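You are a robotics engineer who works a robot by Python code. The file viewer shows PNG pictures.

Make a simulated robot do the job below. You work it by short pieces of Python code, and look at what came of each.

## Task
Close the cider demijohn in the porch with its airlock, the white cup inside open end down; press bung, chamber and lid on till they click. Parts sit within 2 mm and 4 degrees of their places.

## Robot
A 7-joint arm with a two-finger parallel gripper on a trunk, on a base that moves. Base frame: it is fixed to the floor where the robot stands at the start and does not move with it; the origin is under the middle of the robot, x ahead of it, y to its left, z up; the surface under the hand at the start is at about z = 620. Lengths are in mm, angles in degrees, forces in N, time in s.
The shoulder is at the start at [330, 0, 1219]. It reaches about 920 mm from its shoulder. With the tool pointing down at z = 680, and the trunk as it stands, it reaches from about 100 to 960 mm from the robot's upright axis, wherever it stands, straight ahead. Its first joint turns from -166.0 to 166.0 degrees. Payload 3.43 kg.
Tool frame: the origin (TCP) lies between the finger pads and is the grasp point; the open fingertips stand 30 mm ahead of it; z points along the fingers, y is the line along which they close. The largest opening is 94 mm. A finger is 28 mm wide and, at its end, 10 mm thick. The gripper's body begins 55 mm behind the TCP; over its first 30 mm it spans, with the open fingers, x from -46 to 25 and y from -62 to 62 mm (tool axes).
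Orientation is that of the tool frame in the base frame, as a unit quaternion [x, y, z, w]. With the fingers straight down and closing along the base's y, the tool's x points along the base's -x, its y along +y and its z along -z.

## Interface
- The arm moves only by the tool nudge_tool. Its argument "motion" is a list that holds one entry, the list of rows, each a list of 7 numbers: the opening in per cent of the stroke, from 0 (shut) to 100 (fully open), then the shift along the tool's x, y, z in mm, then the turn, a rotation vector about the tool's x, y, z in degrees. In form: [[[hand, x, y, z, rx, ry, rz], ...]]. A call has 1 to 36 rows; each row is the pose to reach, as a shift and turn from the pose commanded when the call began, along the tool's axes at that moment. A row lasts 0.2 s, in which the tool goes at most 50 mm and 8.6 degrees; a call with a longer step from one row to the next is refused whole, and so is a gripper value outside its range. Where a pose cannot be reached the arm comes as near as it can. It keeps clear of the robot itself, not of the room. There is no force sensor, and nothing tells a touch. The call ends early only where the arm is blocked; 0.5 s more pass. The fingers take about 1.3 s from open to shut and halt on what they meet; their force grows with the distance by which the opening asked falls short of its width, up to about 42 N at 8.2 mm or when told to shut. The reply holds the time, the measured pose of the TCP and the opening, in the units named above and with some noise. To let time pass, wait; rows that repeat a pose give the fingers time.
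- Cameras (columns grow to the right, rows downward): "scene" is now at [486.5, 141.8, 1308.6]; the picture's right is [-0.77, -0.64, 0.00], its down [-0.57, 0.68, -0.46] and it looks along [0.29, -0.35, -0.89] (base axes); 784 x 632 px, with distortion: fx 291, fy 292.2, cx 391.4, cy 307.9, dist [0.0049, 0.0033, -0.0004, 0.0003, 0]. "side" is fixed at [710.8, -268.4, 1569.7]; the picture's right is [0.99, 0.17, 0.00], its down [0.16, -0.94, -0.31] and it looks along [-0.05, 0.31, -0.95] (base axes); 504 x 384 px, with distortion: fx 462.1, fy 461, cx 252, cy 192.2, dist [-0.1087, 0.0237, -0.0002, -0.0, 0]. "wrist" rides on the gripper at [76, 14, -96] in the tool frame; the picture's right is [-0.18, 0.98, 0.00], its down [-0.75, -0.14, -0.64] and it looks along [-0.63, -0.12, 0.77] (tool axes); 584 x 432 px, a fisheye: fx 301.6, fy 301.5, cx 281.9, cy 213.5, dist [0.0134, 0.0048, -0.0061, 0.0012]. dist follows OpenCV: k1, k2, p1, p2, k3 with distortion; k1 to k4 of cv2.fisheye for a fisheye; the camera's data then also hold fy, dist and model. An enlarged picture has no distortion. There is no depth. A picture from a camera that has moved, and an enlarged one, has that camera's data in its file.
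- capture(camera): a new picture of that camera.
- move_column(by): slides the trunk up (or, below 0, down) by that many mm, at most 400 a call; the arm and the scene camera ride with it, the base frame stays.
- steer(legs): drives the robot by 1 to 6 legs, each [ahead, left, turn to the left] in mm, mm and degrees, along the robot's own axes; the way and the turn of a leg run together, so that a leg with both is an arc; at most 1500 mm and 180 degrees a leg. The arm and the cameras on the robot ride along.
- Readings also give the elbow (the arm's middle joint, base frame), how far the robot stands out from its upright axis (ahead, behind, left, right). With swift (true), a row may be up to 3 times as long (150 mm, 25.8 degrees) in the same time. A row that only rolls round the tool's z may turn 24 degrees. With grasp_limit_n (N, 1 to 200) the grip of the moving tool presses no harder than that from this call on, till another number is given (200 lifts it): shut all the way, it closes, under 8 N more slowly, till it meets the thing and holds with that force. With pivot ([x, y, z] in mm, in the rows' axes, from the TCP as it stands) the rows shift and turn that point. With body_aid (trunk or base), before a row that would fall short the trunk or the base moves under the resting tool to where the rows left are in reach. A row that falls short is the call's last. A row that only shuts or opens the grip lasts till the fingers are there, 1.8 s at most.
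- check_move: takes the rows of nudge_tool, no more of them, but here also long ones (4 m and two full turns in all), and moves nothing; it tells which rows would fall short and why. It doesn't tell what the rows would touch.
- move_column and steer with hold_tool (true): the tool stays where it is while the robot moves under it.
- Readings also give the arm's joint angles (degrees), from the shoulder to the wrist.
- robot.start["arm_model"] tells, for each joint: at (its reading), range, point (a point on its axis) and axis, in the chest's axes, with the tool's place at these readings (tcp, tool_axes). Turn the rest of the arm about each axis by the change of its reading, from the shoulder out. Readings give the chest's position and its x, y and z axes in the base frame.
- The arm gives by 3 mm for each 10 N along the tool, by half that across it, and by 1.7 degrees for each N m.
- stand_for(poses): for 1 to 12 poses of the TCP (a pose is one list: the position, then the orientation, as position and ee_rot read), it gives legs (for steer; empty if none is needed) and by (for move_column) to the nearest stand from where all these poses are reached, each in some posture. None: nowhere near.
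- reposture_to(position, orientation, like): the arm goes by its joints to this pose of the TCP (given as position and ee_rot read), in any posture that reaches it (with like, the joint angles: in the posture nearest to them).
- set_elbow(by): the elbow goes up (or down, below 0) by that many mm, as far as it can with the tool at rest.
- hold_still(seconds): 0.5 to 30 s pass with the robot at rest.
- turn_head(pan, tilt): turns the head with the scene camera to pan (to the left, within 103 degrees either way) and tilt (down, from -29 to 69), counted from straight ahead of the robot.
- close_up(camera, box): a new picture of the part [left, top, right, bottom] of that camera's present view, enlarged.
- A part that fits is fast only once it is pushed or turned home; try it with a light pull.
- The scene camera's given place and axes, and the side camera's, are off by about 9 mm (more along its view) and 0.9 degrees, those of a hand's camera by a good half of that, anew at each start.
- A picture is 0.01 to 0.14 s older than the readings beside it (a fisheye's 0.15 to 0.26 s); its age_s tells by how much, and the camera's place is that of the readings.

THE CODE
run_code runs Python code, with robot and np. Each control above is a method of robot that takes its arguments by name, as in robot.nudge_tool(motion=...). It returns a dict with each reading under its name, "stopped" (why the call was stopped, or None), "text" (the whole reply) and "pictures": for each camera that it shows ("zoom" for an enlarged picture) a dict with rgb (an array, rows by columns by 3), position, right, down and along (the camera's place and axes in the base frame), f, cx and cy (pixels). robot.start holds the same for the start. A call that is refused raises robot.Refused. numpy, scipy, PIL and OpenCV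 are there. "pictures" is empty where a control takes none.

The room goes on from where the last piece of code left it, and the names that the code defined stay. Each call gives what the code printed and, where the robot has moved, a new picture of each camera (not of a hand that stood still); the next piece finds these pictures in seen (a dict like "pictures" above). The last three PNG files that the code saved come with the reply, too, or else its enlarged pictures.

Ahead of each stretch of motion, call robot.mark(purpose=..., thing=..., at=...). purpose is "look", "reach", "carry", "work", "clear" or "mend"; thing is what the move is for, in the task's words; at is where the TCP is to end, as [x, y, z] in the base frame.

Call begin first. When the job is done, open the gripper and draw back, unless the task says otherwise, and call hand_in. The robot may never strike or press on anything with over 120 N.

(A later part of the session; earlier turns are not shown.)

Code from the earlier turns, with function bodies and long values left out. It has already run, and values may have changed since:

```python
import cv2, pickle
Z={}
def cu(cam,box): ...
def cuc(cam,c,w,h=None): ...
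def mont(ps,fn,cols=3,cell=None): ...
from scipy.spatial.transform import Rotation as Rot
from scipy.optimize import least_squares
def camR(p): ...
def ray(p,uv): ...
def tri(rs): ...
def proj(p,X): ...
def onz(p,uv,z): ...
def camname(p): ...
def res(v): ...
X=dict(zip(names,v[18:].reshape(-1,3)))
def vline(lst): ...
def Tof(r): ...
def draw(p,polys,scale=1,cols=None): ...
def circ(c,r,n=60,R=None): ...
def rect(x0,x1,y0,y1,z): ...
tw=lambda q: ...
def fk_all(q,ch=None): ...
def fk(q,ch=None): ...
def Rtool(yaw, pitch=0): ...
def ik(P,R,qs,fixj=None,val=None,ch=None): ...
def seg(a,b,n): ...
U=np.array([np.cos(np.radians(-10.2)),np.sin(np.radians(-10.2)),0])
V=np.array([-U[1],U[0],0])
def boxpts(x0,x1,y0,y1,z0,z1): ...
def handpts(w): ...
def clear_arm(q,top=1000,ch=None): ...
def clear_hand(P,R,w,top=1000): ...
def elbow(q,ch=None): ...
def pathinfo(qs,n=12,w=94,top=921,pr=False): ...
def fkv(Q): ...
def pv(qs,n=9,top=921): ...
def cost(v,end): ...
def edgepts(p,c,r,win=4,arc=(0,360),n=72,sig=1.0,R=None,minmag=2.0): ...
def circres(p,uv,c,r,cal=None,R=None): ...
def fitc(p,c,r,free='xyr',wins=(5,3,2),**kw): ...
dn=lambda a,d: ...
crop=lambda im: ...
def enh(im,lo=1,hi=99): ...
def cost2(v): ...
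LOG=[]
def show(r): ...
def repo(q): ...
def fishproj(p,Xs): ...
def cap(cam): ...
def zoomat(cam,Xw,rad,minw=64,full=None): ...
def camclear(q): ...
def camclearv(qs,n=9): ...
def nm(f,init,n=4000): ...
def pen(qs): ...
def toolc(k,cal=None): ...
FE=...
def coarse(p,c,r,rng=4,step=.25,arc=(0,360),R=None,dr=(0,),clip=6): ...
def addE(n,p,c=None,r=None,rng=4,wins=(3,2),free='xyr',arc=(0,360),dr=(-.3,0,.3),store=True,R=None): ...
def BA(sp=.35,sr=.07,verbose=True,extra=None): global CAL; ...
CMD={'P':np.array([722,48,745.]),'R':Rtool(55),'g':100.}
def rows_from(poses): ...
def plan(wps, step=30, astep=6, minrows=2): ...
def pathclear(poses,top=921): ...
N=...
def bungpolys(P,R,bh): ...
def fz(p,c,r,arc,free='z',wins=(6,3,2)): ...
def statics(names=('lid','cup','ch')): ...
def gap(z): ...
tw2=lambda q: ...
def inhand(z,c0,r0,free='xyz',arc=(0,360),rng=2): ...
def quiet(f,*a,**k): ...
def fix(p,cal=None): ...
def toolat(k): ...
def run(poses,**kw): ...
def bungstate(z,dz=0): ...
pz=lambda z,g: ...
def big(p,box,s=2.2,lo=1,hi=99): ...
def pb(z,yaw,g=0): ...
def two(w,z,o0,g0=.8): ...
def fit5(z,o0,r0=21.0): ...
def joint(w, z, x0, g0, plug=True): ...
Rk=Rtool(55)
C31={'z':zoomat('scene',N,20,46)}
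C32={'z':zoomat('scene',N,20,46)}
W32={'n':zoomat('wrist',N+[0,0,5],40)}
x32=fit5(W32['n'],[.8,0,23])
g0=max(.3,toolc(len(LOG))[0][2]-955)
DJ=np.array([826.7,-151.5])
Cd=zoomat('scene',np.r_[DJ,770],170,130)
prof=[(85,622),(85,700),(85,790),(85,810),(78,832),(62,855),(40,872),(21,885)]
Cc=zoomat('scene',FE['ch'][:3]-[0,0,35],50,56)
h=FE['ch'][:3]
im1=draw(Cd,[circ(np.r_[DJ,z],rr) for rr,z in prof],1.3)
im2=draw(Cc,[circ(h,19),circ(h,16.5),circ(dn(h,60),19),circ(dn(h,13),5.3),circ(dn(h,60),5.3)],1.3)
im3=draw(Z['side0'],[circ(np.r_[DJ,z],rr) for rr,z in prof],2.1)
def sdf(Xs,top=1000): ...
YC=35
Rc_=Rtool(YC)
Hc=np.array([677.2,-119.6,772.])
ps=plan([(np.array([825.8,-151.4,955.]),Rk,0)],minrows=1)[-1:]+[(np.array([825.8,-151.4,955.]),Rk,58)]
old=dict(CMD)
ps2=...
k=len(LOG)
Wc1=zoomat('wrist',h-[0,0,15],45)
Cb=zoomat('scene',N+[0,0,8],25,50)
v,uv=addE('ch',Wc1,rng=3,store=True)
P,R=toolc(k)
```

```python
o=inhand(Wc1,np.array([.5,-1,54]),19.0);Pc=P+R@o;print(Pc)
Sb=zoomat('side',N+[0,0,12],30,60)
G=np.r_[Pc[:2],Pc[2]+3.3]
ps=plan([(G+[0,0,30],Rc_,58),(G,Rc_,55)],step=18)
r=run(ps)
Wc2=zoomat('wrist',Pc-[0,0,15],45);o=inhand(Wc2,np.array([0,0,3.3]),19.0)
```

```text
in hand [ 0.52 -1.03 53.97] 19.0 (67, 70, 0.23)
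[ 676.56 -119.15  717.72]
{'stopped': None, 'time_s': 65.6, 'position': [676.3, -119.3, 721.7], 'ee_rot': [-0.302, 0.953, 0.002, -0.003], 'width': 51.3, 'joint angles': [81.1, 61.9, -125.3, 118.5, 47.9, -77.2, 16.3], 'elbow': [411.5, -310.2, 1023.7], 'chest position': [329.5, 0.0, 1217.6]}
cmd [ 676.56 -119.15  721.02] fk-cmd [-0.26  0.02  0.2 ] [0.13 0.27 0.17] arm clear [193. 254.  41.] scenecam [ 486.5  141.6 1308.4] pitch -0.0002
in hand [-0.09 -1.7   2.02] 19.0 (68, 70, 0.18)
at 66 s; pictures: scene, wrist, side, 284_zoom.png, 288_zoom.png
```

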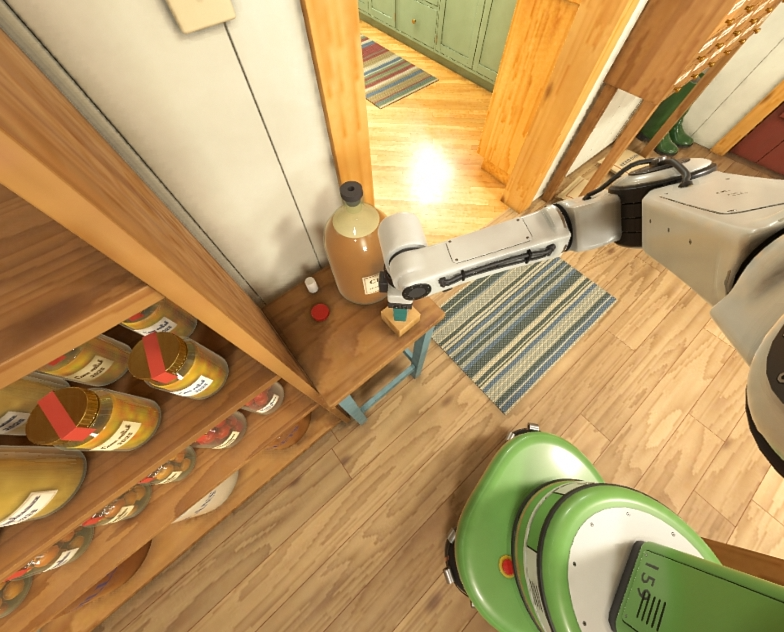

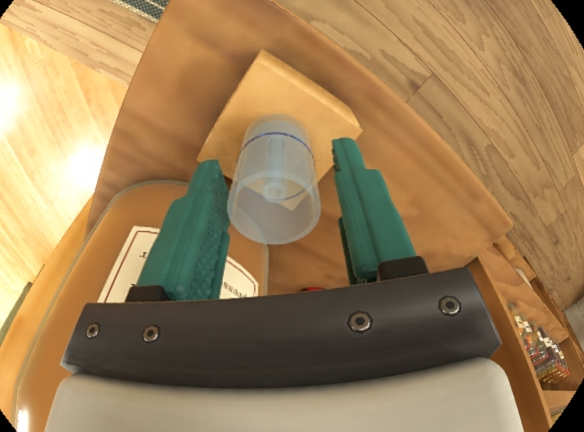

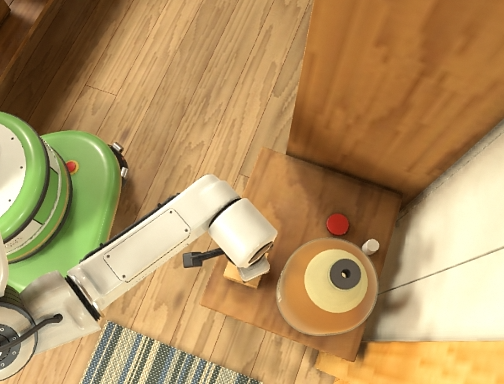

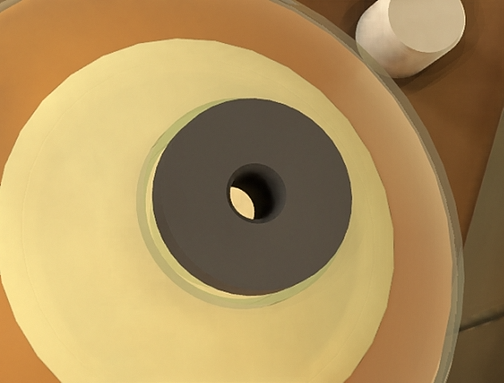

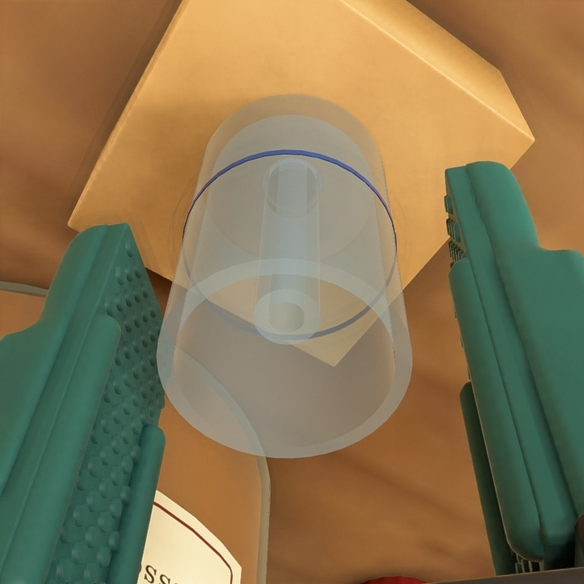

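```python
G=G+Rc_@np.array([0,-1.4,0])
r=run([(G,Rc_,55),(G,Rc_,0)],grasp_limit_n=32)
def chfit(z,x0,show=True):
    P,R=toolc(z['stop']);x=np.array(x0,float)
    Rl=lambda x:R@Rot.from_rotvec(np.radians([x[3],x[4],0])).as_matrix()
    cs=[(0,19.0,(0,360),100),(0,16.5,(0,360),60),(59.9,19.0,(-55,55),40)]
    for w in(6,3,2):
        uvs=[edgepts(z,P+R@x[:3]+Rl(x)[:,2]*d,rr,w if d else min(w,4),arc=a,R=Rl(x),n=n,minmag=1.2) for d,rr,a,n in cs]
        f=lambda x:np.concatenate([circres(z,uv,P+R@x[:3]+Rl(x)[:,2]*d,rr,R=Rl(x)) for uv,(d,rr,a,n) in zip(uvs,cs) if len(uv)])
        s=least_squares(f,x,loss='cauchy',f_scale=.7);x=s.x
    print('chamber in hand xyz, tilt',x,np.median(abs(s.fun)).round(2),[len(u) for u in uvs])
    return x,draw(z,[circ(P+R@x[:3]+Rl(x)[:,2]*d,rr,R=Rl(x)) for d,rr,a,n in cs])
xa,ia=chfit(Wc2,[-.1,-1.7,2,0,0])
Wc3=zoomat('wrist',Pc-[0,0,15],45);o=inhand(Wc3,np.array([0,0,2.3]),19.0);xc,ib=chfit(Wc3,np.r_[o,0,0])
mont([ia,ib],'a.png',2)
```

```text
{'stopped': None, 'time_s': 67.1, 'position': [677.2, -121.2, 721.3], 'ee_rot': [-0.302, 0.953, -0.002, -0.002], 'width': 36.0, 'joint angles': [81.1, 61.9, -125.4, 118.6, 47.3, -77.3, 16.5], 'elbow': [411.5, -310.2, 1023.7], 'chest position': [329.4, 0.0, 1217.6]}
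cmd [ 677.36 -120.3   721.02] fk-cmd [-0.34  0.49  0.75] [-0.27 -0.07  0.22] arm clear [193. 254.  41.] scenecam [ 486.4  141.6 1308.4] pitch -0.0001
chamber in hand xyz, tilt [-0.11 -1.72  2.06  0.24 -0.2 ] 0.02 [96, 52, 40]
in hand [-0.35 -0.18  1.45] 19.0 (56, 59, 0.37)
chamber in hand xyz, tilt [-0.31 -0.16  1.4  -0.33 -0.08] 0.01 [84, 46, 40]
at 67 s; pictures: scene, wrist, side, a.png
```

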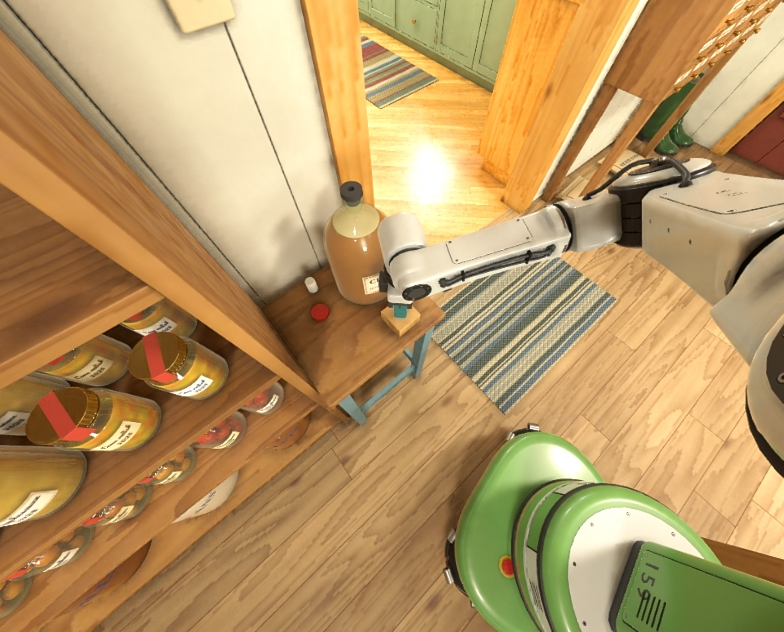

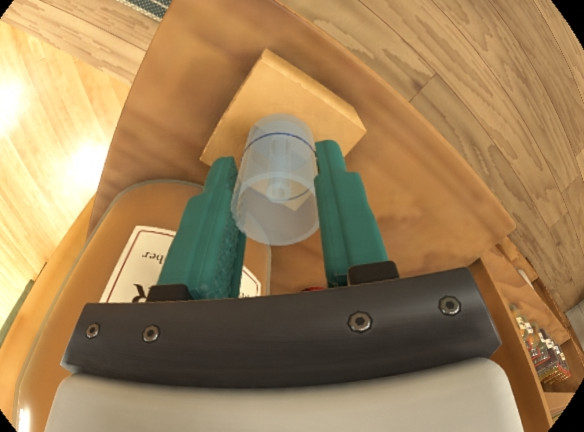

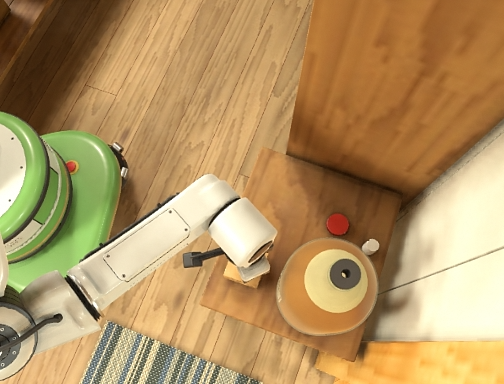

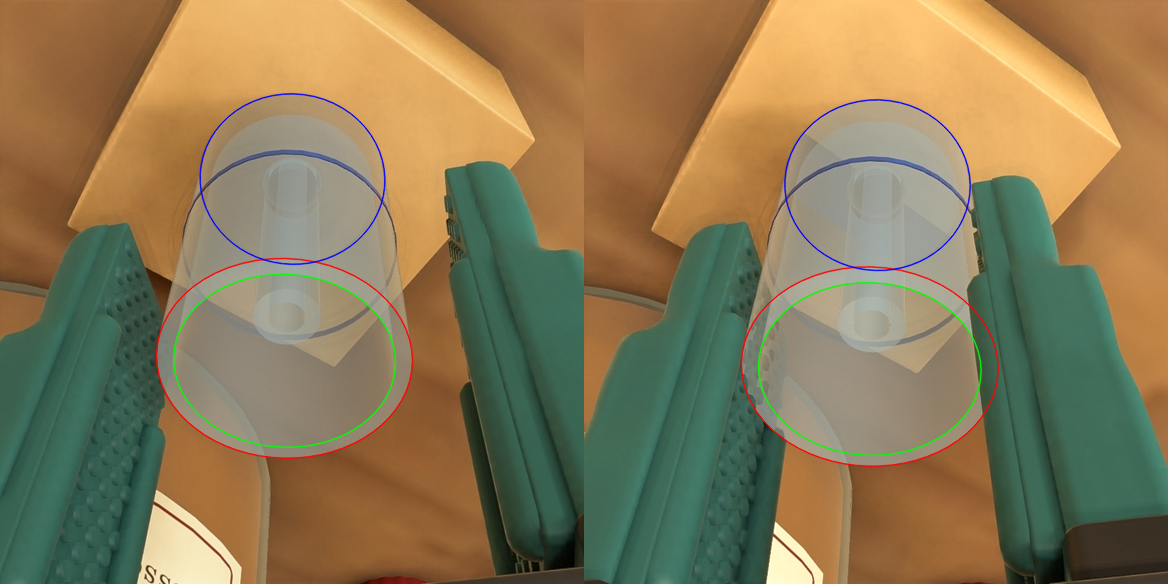

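```python
robot.mark(purpose='carry',thing='chamber',at=[825.7,-151.3,993])
Hh=np.array([825.6,-151.3,1041.])
first=[(G+[0,0,dz],Rc_,0) for dz in (4,12,24,40)]
old=dict(CMD);CMD.update(P=first[-1][0])
ps=plan([(G+[0,0,70],Rc_,0),(np.array([688,-122,910.]),Rc_,0),(np.array([738,-133,1030.]),Rc_,0),(np.array([808,-148,1049.]),Rc_,0),(Hh,Rc_,0)],step=36);CMD.update(old);ps=first+ps
print(len(ps),pathclear([(P,R,40) for P,R,g in ps],932),[int(sdf((P-[0,0,101])[None],932)[2][0]) for P,R,g in ps])
t=robot.check_move(motion=[rows_from(ps)])['text'];print(t)
if t.startswith('every'):
    r=run(ps)
    k=len(LOG);P,R=toolc(k);Wd=zoomat('wrist',P+R@[0,0,45],55);Wd2=zoomat('wrist',N+[0,0,14],26,56);Cd1=zoomat('scene',N+[0,0,35],40,60)
    xc,ib=chfit(Wd,xc)
    mont([ib,Wd2,Cd1],'a.png',3)
```

```text
17 [219.  97.  19.] [69, 69, 69, 69, 69, 69, 67, 63, 59, 61, 67, 74, 68, 43, 17, 13, 8]
every row is in reach
{'stopped': None, 'time_s': 70.9, 'position': [824.8, -150.7, 1045.4], 'ee_rot': [-0.303, 0.953, 0.008, -0.006], 'width': 36.2, 'joint angles': [63.7, 88.6, -82.6, 109.6, 92.2, -97.8, 10.8], 'elbow': [528.0, -315.2, 1209.7], 'chest position': [330.6, 1.2, 1212.7]}
cmd [ 825.6 -151.3 1041. ] fk-cmd [-1.73 -0.22  4.55] [0.48 0.95 0.24] arm clear [189.  99. 144.] scenecam [ 486.   141.8 1302.3] pitch 0.0001
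chamber in hand xyz, tilt [ 0.48  0.17 -0.18 -1.42 -0.25] 0.97 [34, 21, 12]
at 71 s; pictures: scene, wrist, side
```

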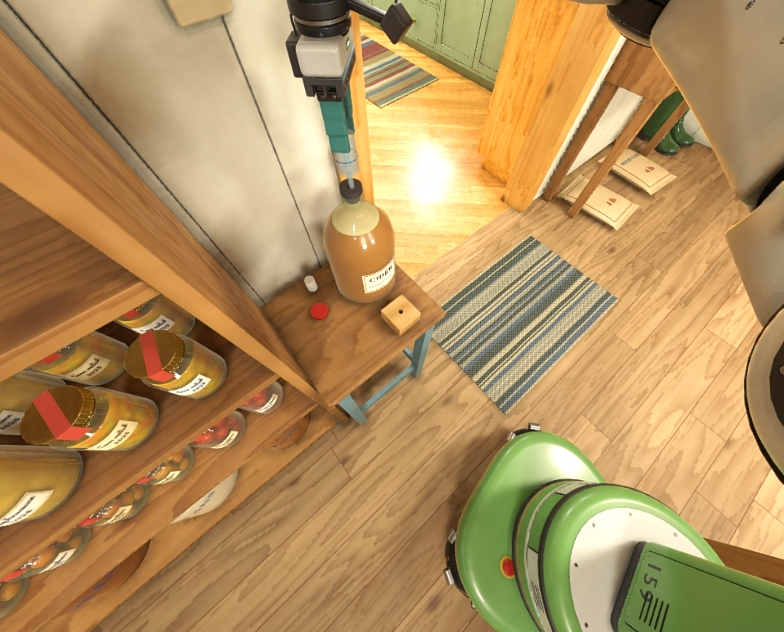

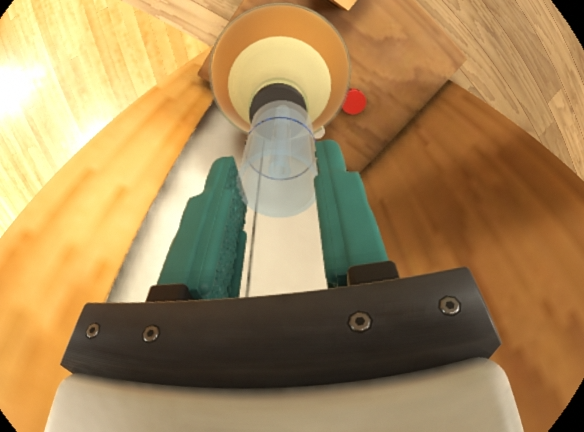

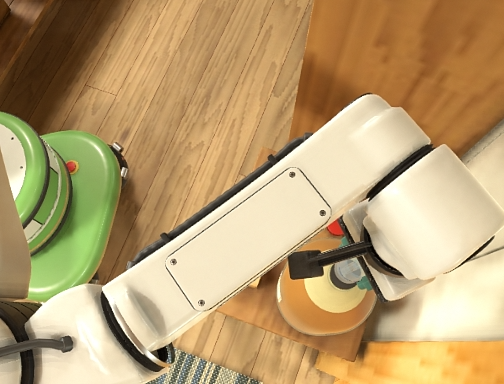

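```python
best=None
for zz in range(8,30,2):
    c,rr=coarse(Wd,P+R@[0,0,zz],19,3,.4)
    x,im=quiet(chfit,Wd,np.r_[(c-P)@R,0,0])
    v,uv,i=fitc(Wd,P+R@x[:3],19,'xy',(2,))
    if best is None or i[0]>best[0]:best=(i[0],x,im)
print(best[:2]);xc=best[1]
Cblk=zoomat('scene',np.array([677,-120,659.]),60,56)
mont([best[2],Wd2,Cd1,Cblk],'a.png',2)
```

```text
(39, array([ 0.33,  0.11, 19.2 , -0.78,  0.68]))
at 71 s; pictures: a.png
```

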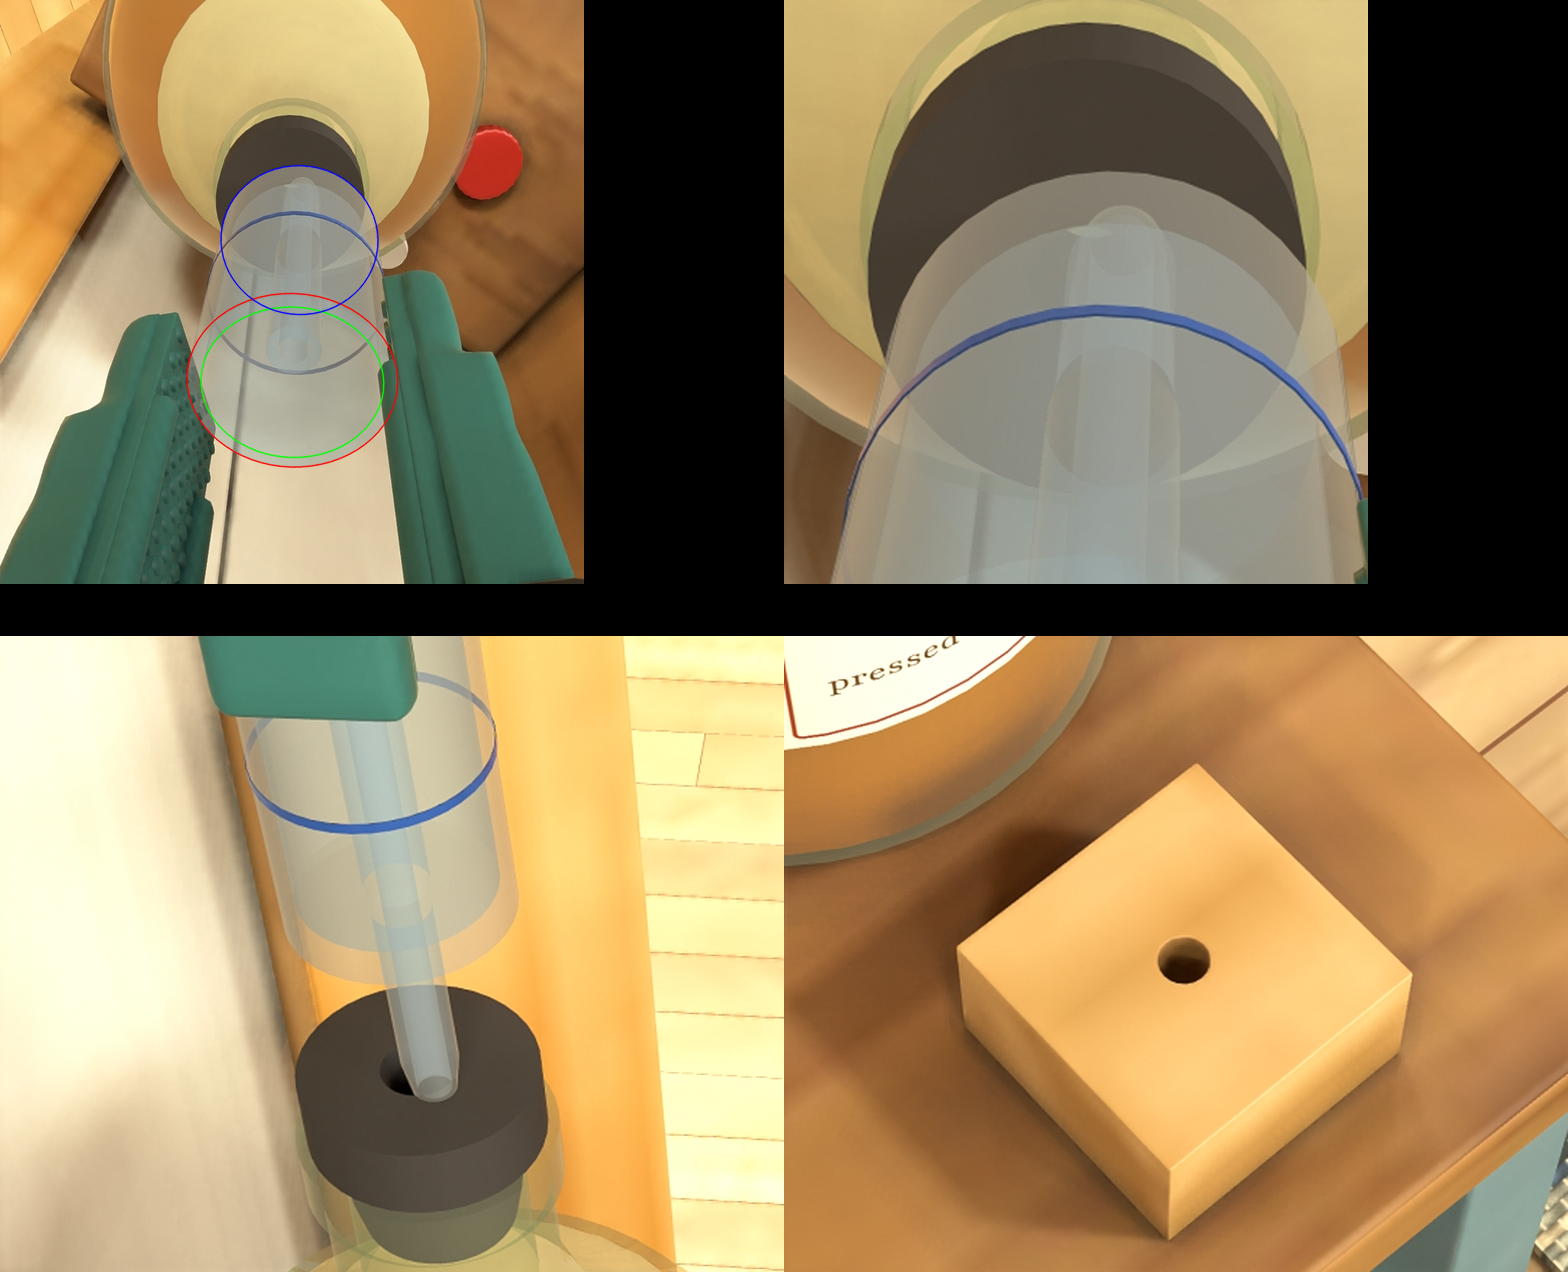

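```python
robot.mark(purpose='mend',thing='chamber',at=[825.6,-151.3,1050.5])
A=Hh.copy();Rk=Rc_
r=run([pz(1046,0),pz(1049.5,0),pz(1050.5,0)],grasp_limit_n=200)
k=len(LOG);P,R=toolc(k);Wd=zoomat('wrist',P+R@[0,0,55],55);Wd2=zoomat('wrist',N+[0,0,14],26,56);Cd1=zoomat('scene',N+[0,0,35],40,60);Cd2=zoomat('scene',N+[0,0,18],20,44)
xc,ib=chfit(Wd,xc)
print('block',[(onz(fix(Cblk),uv,658.9)-X[n]).round(1) for n,uv in(('b1',(1170-784,1168-636)),('b2',(958-784,947-636)),('b3',(1197-784,764-636)),('b4',(1412-784,973-636)))])
mont([ib,Wd2,Cd1,Cd2],'a.png',2)
```

```text
{'stopped': None, 'time_s': 71.7, 'position': [826.6, -151.8, 1050.8], 'ee_rot': [-0.302, 0.953, -0.001, 0.001], 'width': 35.6, 'joint angles': [63.9, 88.9, -82.1, 110.2, 91.5, -97.7, 11.2], 'elbow': [527.4, -318.1, 1209.4], 'chest position': [331.1, 1.0, 1212.3]}
cmd [ 825.6 -151.3 1050.5] fk-cmd [ 0.28 -0.91  0.46] [-0.05 -0.22  0.12] arm clear [188. 102. 150.] scenecam [ 486.6  141.6 1301.9] pitch -0.0002
chamber in hand xyz, tilt [-0.4  -0.22 19.85 -1.13  1.58] 0.22 [85, 45, 40]
block [array([-0. , -0.6, -0. ]), array([-0.4, -0.4, -0. ]), array([-0.4,  0. ,  0. ]), array([-0.4, -0.2,  0. ])]
at 72 s; pictures: scene, wrist, side, a.png
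```

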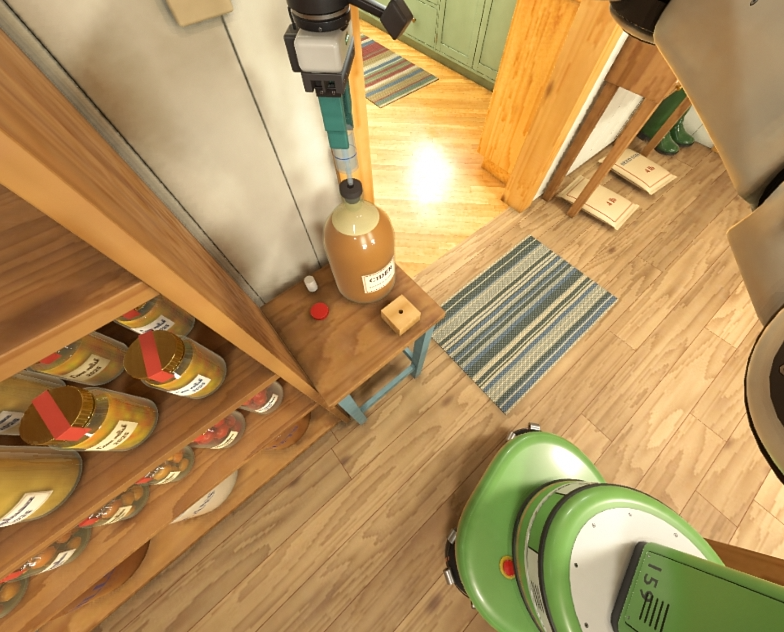

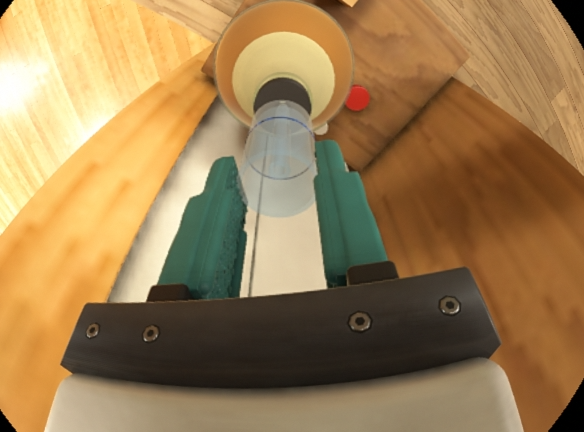

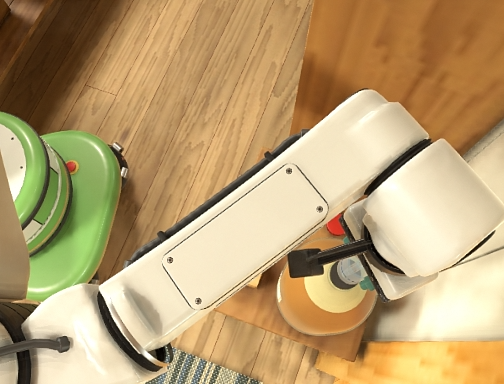

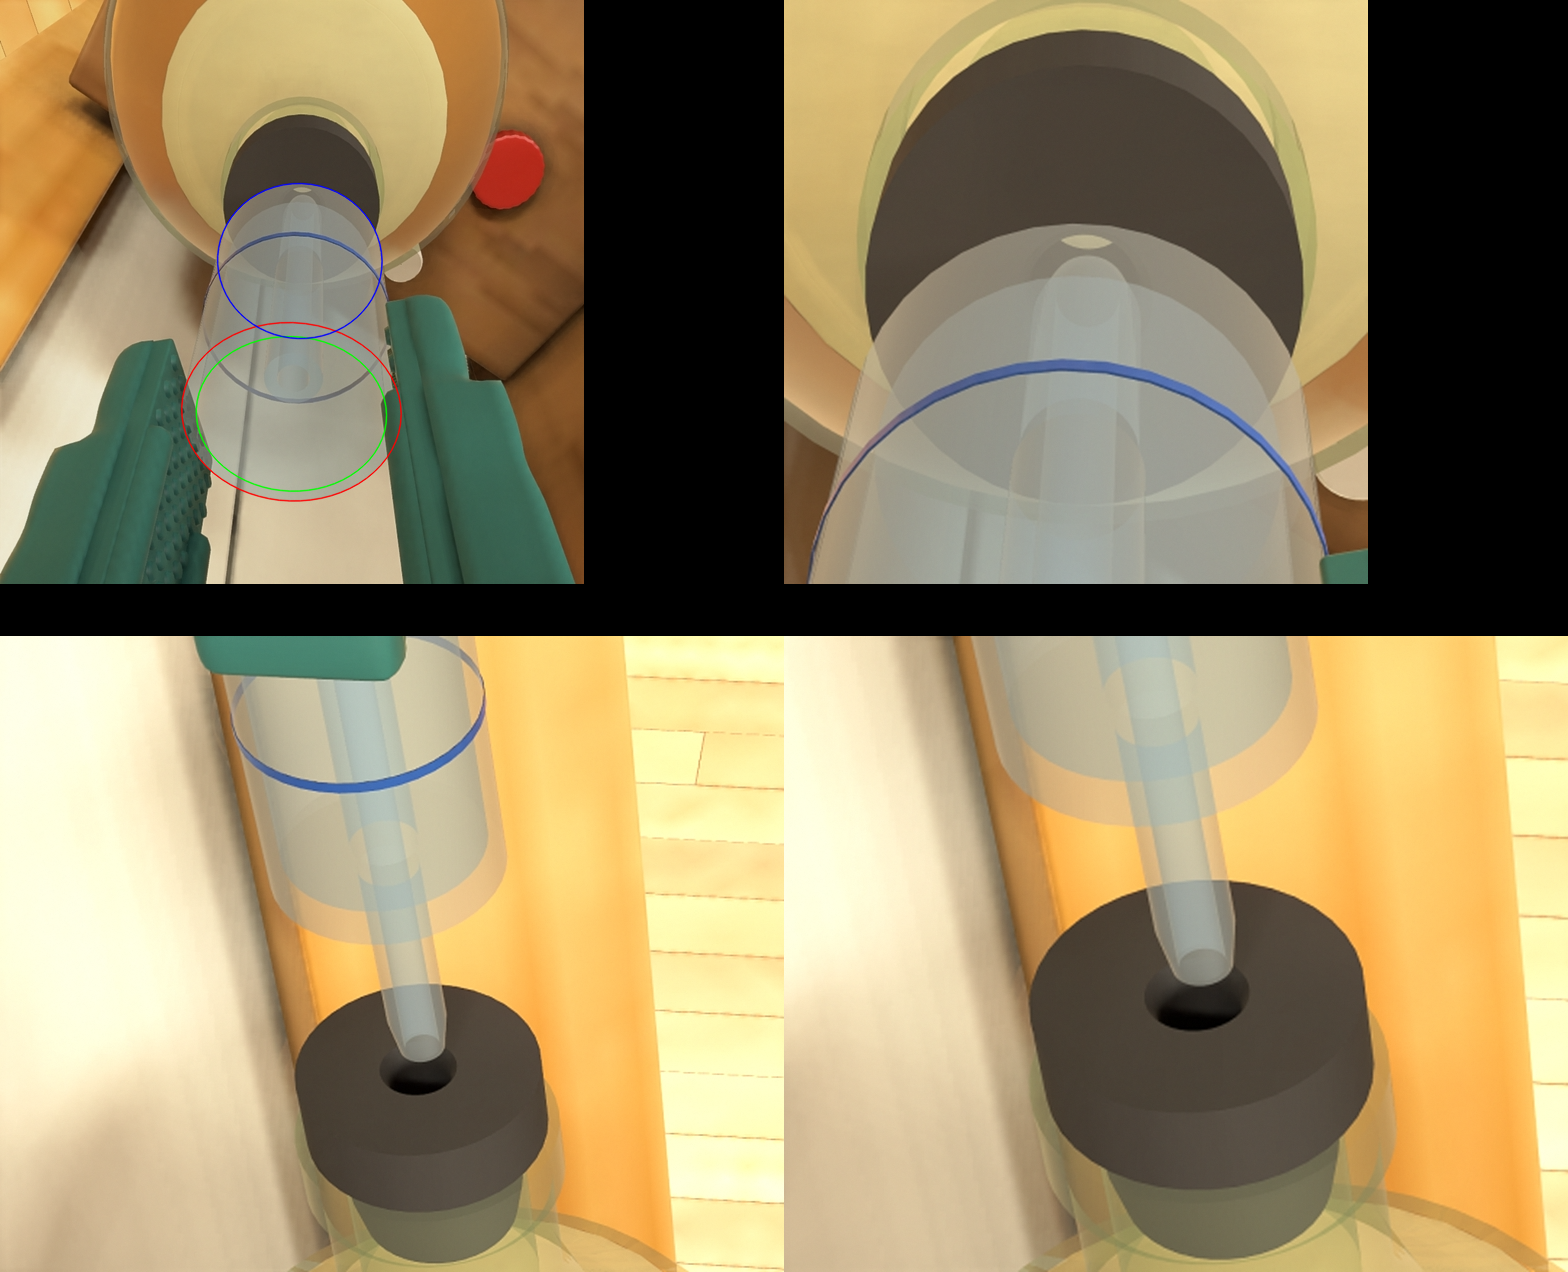

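```python
BT=np.r_[826.7,-151.6,931.2]
def rel_fit(items,x0,k,wins=(5,3,2),prior=None):
    # x: part origin(3), tilt(2, about base x,y), wrist shift(3), host xy(2); items: (picture,'p'/'h',depth,r,arc)
    x=np.array(x0,float)
    def geo(x,p,kind,d):
        sh=x[5:8] if p['cam']=='wrist' else np.zeros(3)
        if kind=='p':
            Rl=Rot.from_rotvec(np.radians([x[3],x[4],0])).as_matrix();return x[:3]-Rl[:,2]*d-sh,Rl
        return np.r_[x[8:10],BT[2]-d]-sh,np.eye(3)
    for w in wins:
        uvs=[]
        for p,kind,d,rr,arc in items:
            c,Rl=geo(x,p,kind,d);uvs.append(edgepts(p,c,rr,w,arc=arc,R=Rl,n=40,minmag=1.0))
        def f(x):
            o=[]
            for (p,kind,d,rr,arc),uv in zip(items,uvs):
                if len(uv):c,Rl=geo(x,p,kind,d);o.append(circres(p,uv,c,rr,R=Rl))
            return np.concatenate(o+[x[5:8]/3,x[3:5]/5])
        s=least_squares(f,x,loss='cauchy',f_scale=.7);x=s.x
    out={}
    for (p,kind,d,rr,arc),uv in zip(items,uvs):
        c,Rl=geo(x,p,kind,d);e=circres(p,uv,c,rr,R=Rl) if len(uv) else np.zeros(1);print('  ',p['cam'],kind,d,rr,len(uv),np.median(abs(e)).round(2))
        out.setdefault(id(p),(p,[]))[1].append(circ(c,rr,R=Rl))
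    return x,[draw(p,pl) for p,pl in out.values()]
def axis_report(x,ds):
    Rl=Rot.from_rotvec(np.radians([x[3],x[4],0])).as_matrix()
    for d in ds:
        c=x[:3]-Rl[:,2]*d;print('depth',d,'offset',c[:2]-x[8:10],'above bung',round(c[2]-BT[2],2))
    print('tilt',x[3:5],'wrist shift',x[5:8],'host',x[8:10])
ims=[]
vbw,_=addE('bung',Wd2,c=BT,r=21,rng=4,arc=(130,300),store=False,dr=(0,),free='xy')
vbs,_=addE('bung',Cd2,c=BT,r=21,rng=2,store=False,dr=(0,),free='xy')
shw=np.r_[vbs[:2]-vbw[:2],0]
Rl=R@Rot.from_rotvec(np.radians([xc[3],xc[4],0])).as_matrix();up=-Rl[:,2]
x0=np.r_[P+R@xc[:3]+shw,np.degrees([-up[1],up[0]]),shw,vbs[:2]]
items=[(Wd,'p',0,19,(0,360)),(Wd,'p',0,16.5,(0,360)),(Wd2,'p',60,19,(150,280)),(Wd2,'h',0,21,(130,300)),(Wd2,'h',12.07,21,(170,260)),(Cd2,'h',0,21,(0,360)),(Cd2,'p',60,19,(70,210)),(Cd1,'p',60,19,(70,210))]
x,ii=rel_fit(items,x0,k,wins=(14,6,3,2));axis_report(x,(0,60,95))
Rl=Rot.from_rotvec(np.radians([x[3],x[4],0])).as_matrix()
ii.append(draw(Cd2,[circ(x[:3]-Rl[:,2]*95,3.8,R=Rl),circ(x[:3]-Rl[:,2]*88,5,R=Rl)]))
mont(ii,'a.png',3)
```

```text
bung wrist 38 [ 823.   -152.46  931.2    21.  ] (31, 45, 0.59)
bung scene 38 [ 826.95 -151.87  931.2    21.  ] (54, 56, 0.45)
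   wrist p 0 19 34 0.22
   wrist p 0 16.5 31 0.17
   wrist p 60 19 40 0.26
   wrist h 0 21 12 1.35
   wrist h 12.07 21 31 0.63
   scene h 0 21 33 0.47
   scene p 60 19 8 1.31
   scene p 60 19 10 0.99
depth 0 offset [3.07 0.05] above bung 98.93
depth 60 offset [1.32 0.13] above bung 38.96
depth 95 offset [0.3  0.18] above bung 3.97
tilt [0.08 1.67] wrist shift [ 3.56  0.34 -0.96] host [ 826.92 -151.9 ]
at 72 s; pictures: none, as the robot has not moved
```

View /workdir/runs/start0/a.png

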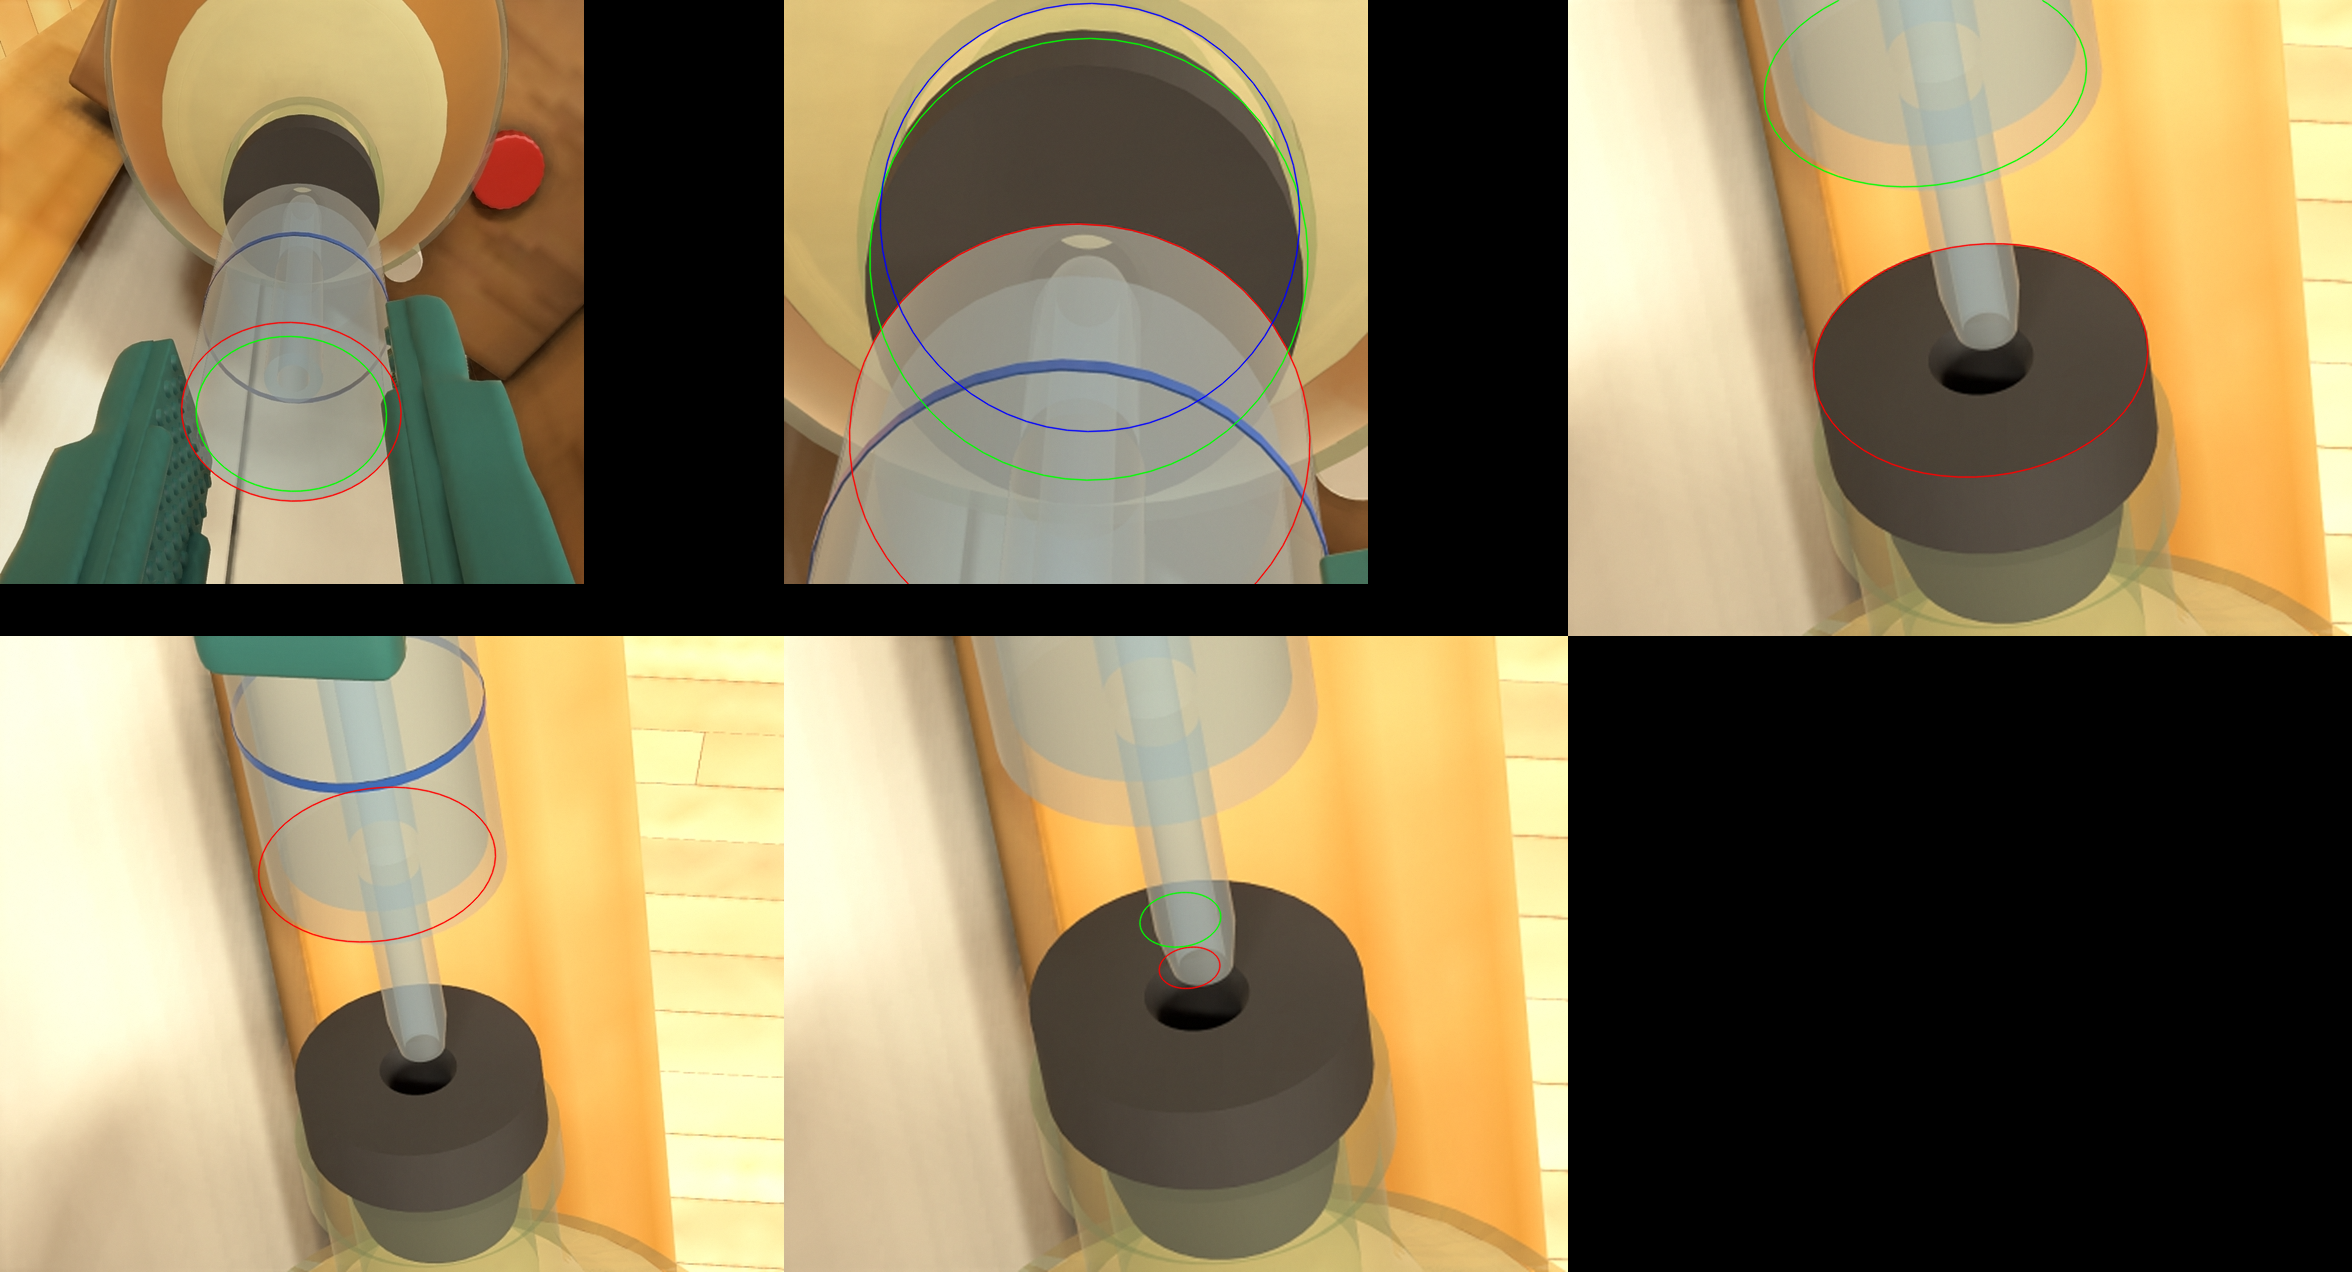

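```python
def chamber_rel(Wd,Wd2,Cs,xc,tip=True):
    k=Wd['stop'];P,R=toolc(k);az=np.degrees(np.arctan2(R[1,0],R[0,0]))%360
    vbw,_=quiet(addE,'bung',Wd2,c=BT-[0,0,12.07],r=21,rng=3,arc=(az-55,az+55),store=False,dr=(0,),free='xy')
    shw=np.r_[BT[:2]+[.2,-.25]-vbw[:2],0]
    Rl=R@Rot.from_rotvec(np.radians([xc[3],xc[4],0])).as_matrix();up=-Rl[:,2]
    x0=np.r_[P+R@xc[:3]+shw,np.degrees([-up[1],up[0]]),shw,BT[:2]+[.2,-.25]]
    items=[(Wd,'p',0,19,(0,360)),(Wd,'p',0,16.5,(0,360)),(Wd2,'p',60,19,(az-65,az+65)),(Wd2,'h',0,21,(az-95,az+95)),(Wd2,'h',12.07,21,(az-50,az+50))]
    for c in Cs:items+=[(c,'h',0,21,(0,360)),(c,'h',12.07,21,(70,210)),(c,'p',60,19,(70,210))]
    x,ii=rel_fit(items,x0,k,wins=(8,5,3,2));axis_report(x,(0,60,95));return x,ii
x,ii=chamber_rel(Wd,Wd2,[Cd2,Cd1],xc)
Rl=Rot.from_rotvec(np.radians([x[3],x[4],0])).as_matrix()
ii.append(draw(Cd2,[circ(x[:3]-Rl[:,2]*95,3.8,R=Rl),circ(x[:3]-Rl[:,2]*88,5,R=Rl)]))
mont(ii,'a.png',3)
```

```text
wrist p 0 19 34 0.22
   wrist p 0 16.5 31 0.23
   wrist p 60 19 40 0.24
   wrist h 0 21 35 0.51
   wrist h 12.07 21 40 0.51
   scene h 0 21 33 0.26
   scene h 12.07 21 40 0.26
   scene p 60 19 40 0.51
   scene h 0 21 34 0.25
   scene h 12.07 21 40 0.26
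   scene p 60 19 40 0.26
depth 0 offset [ 0.81 -0.47] above bung 99.28
depth 60 offset [-0.99 -0.39] above bung 39.3
depth 95 offset [-2.04 -0.35] above bung 4.32
tilt [0.07 1.72] wrist shift [ 1.2  -0.17 -0.46] host [ 826.93 -151.85]
at 72 s; pictures: none, as the robot has not moved
```

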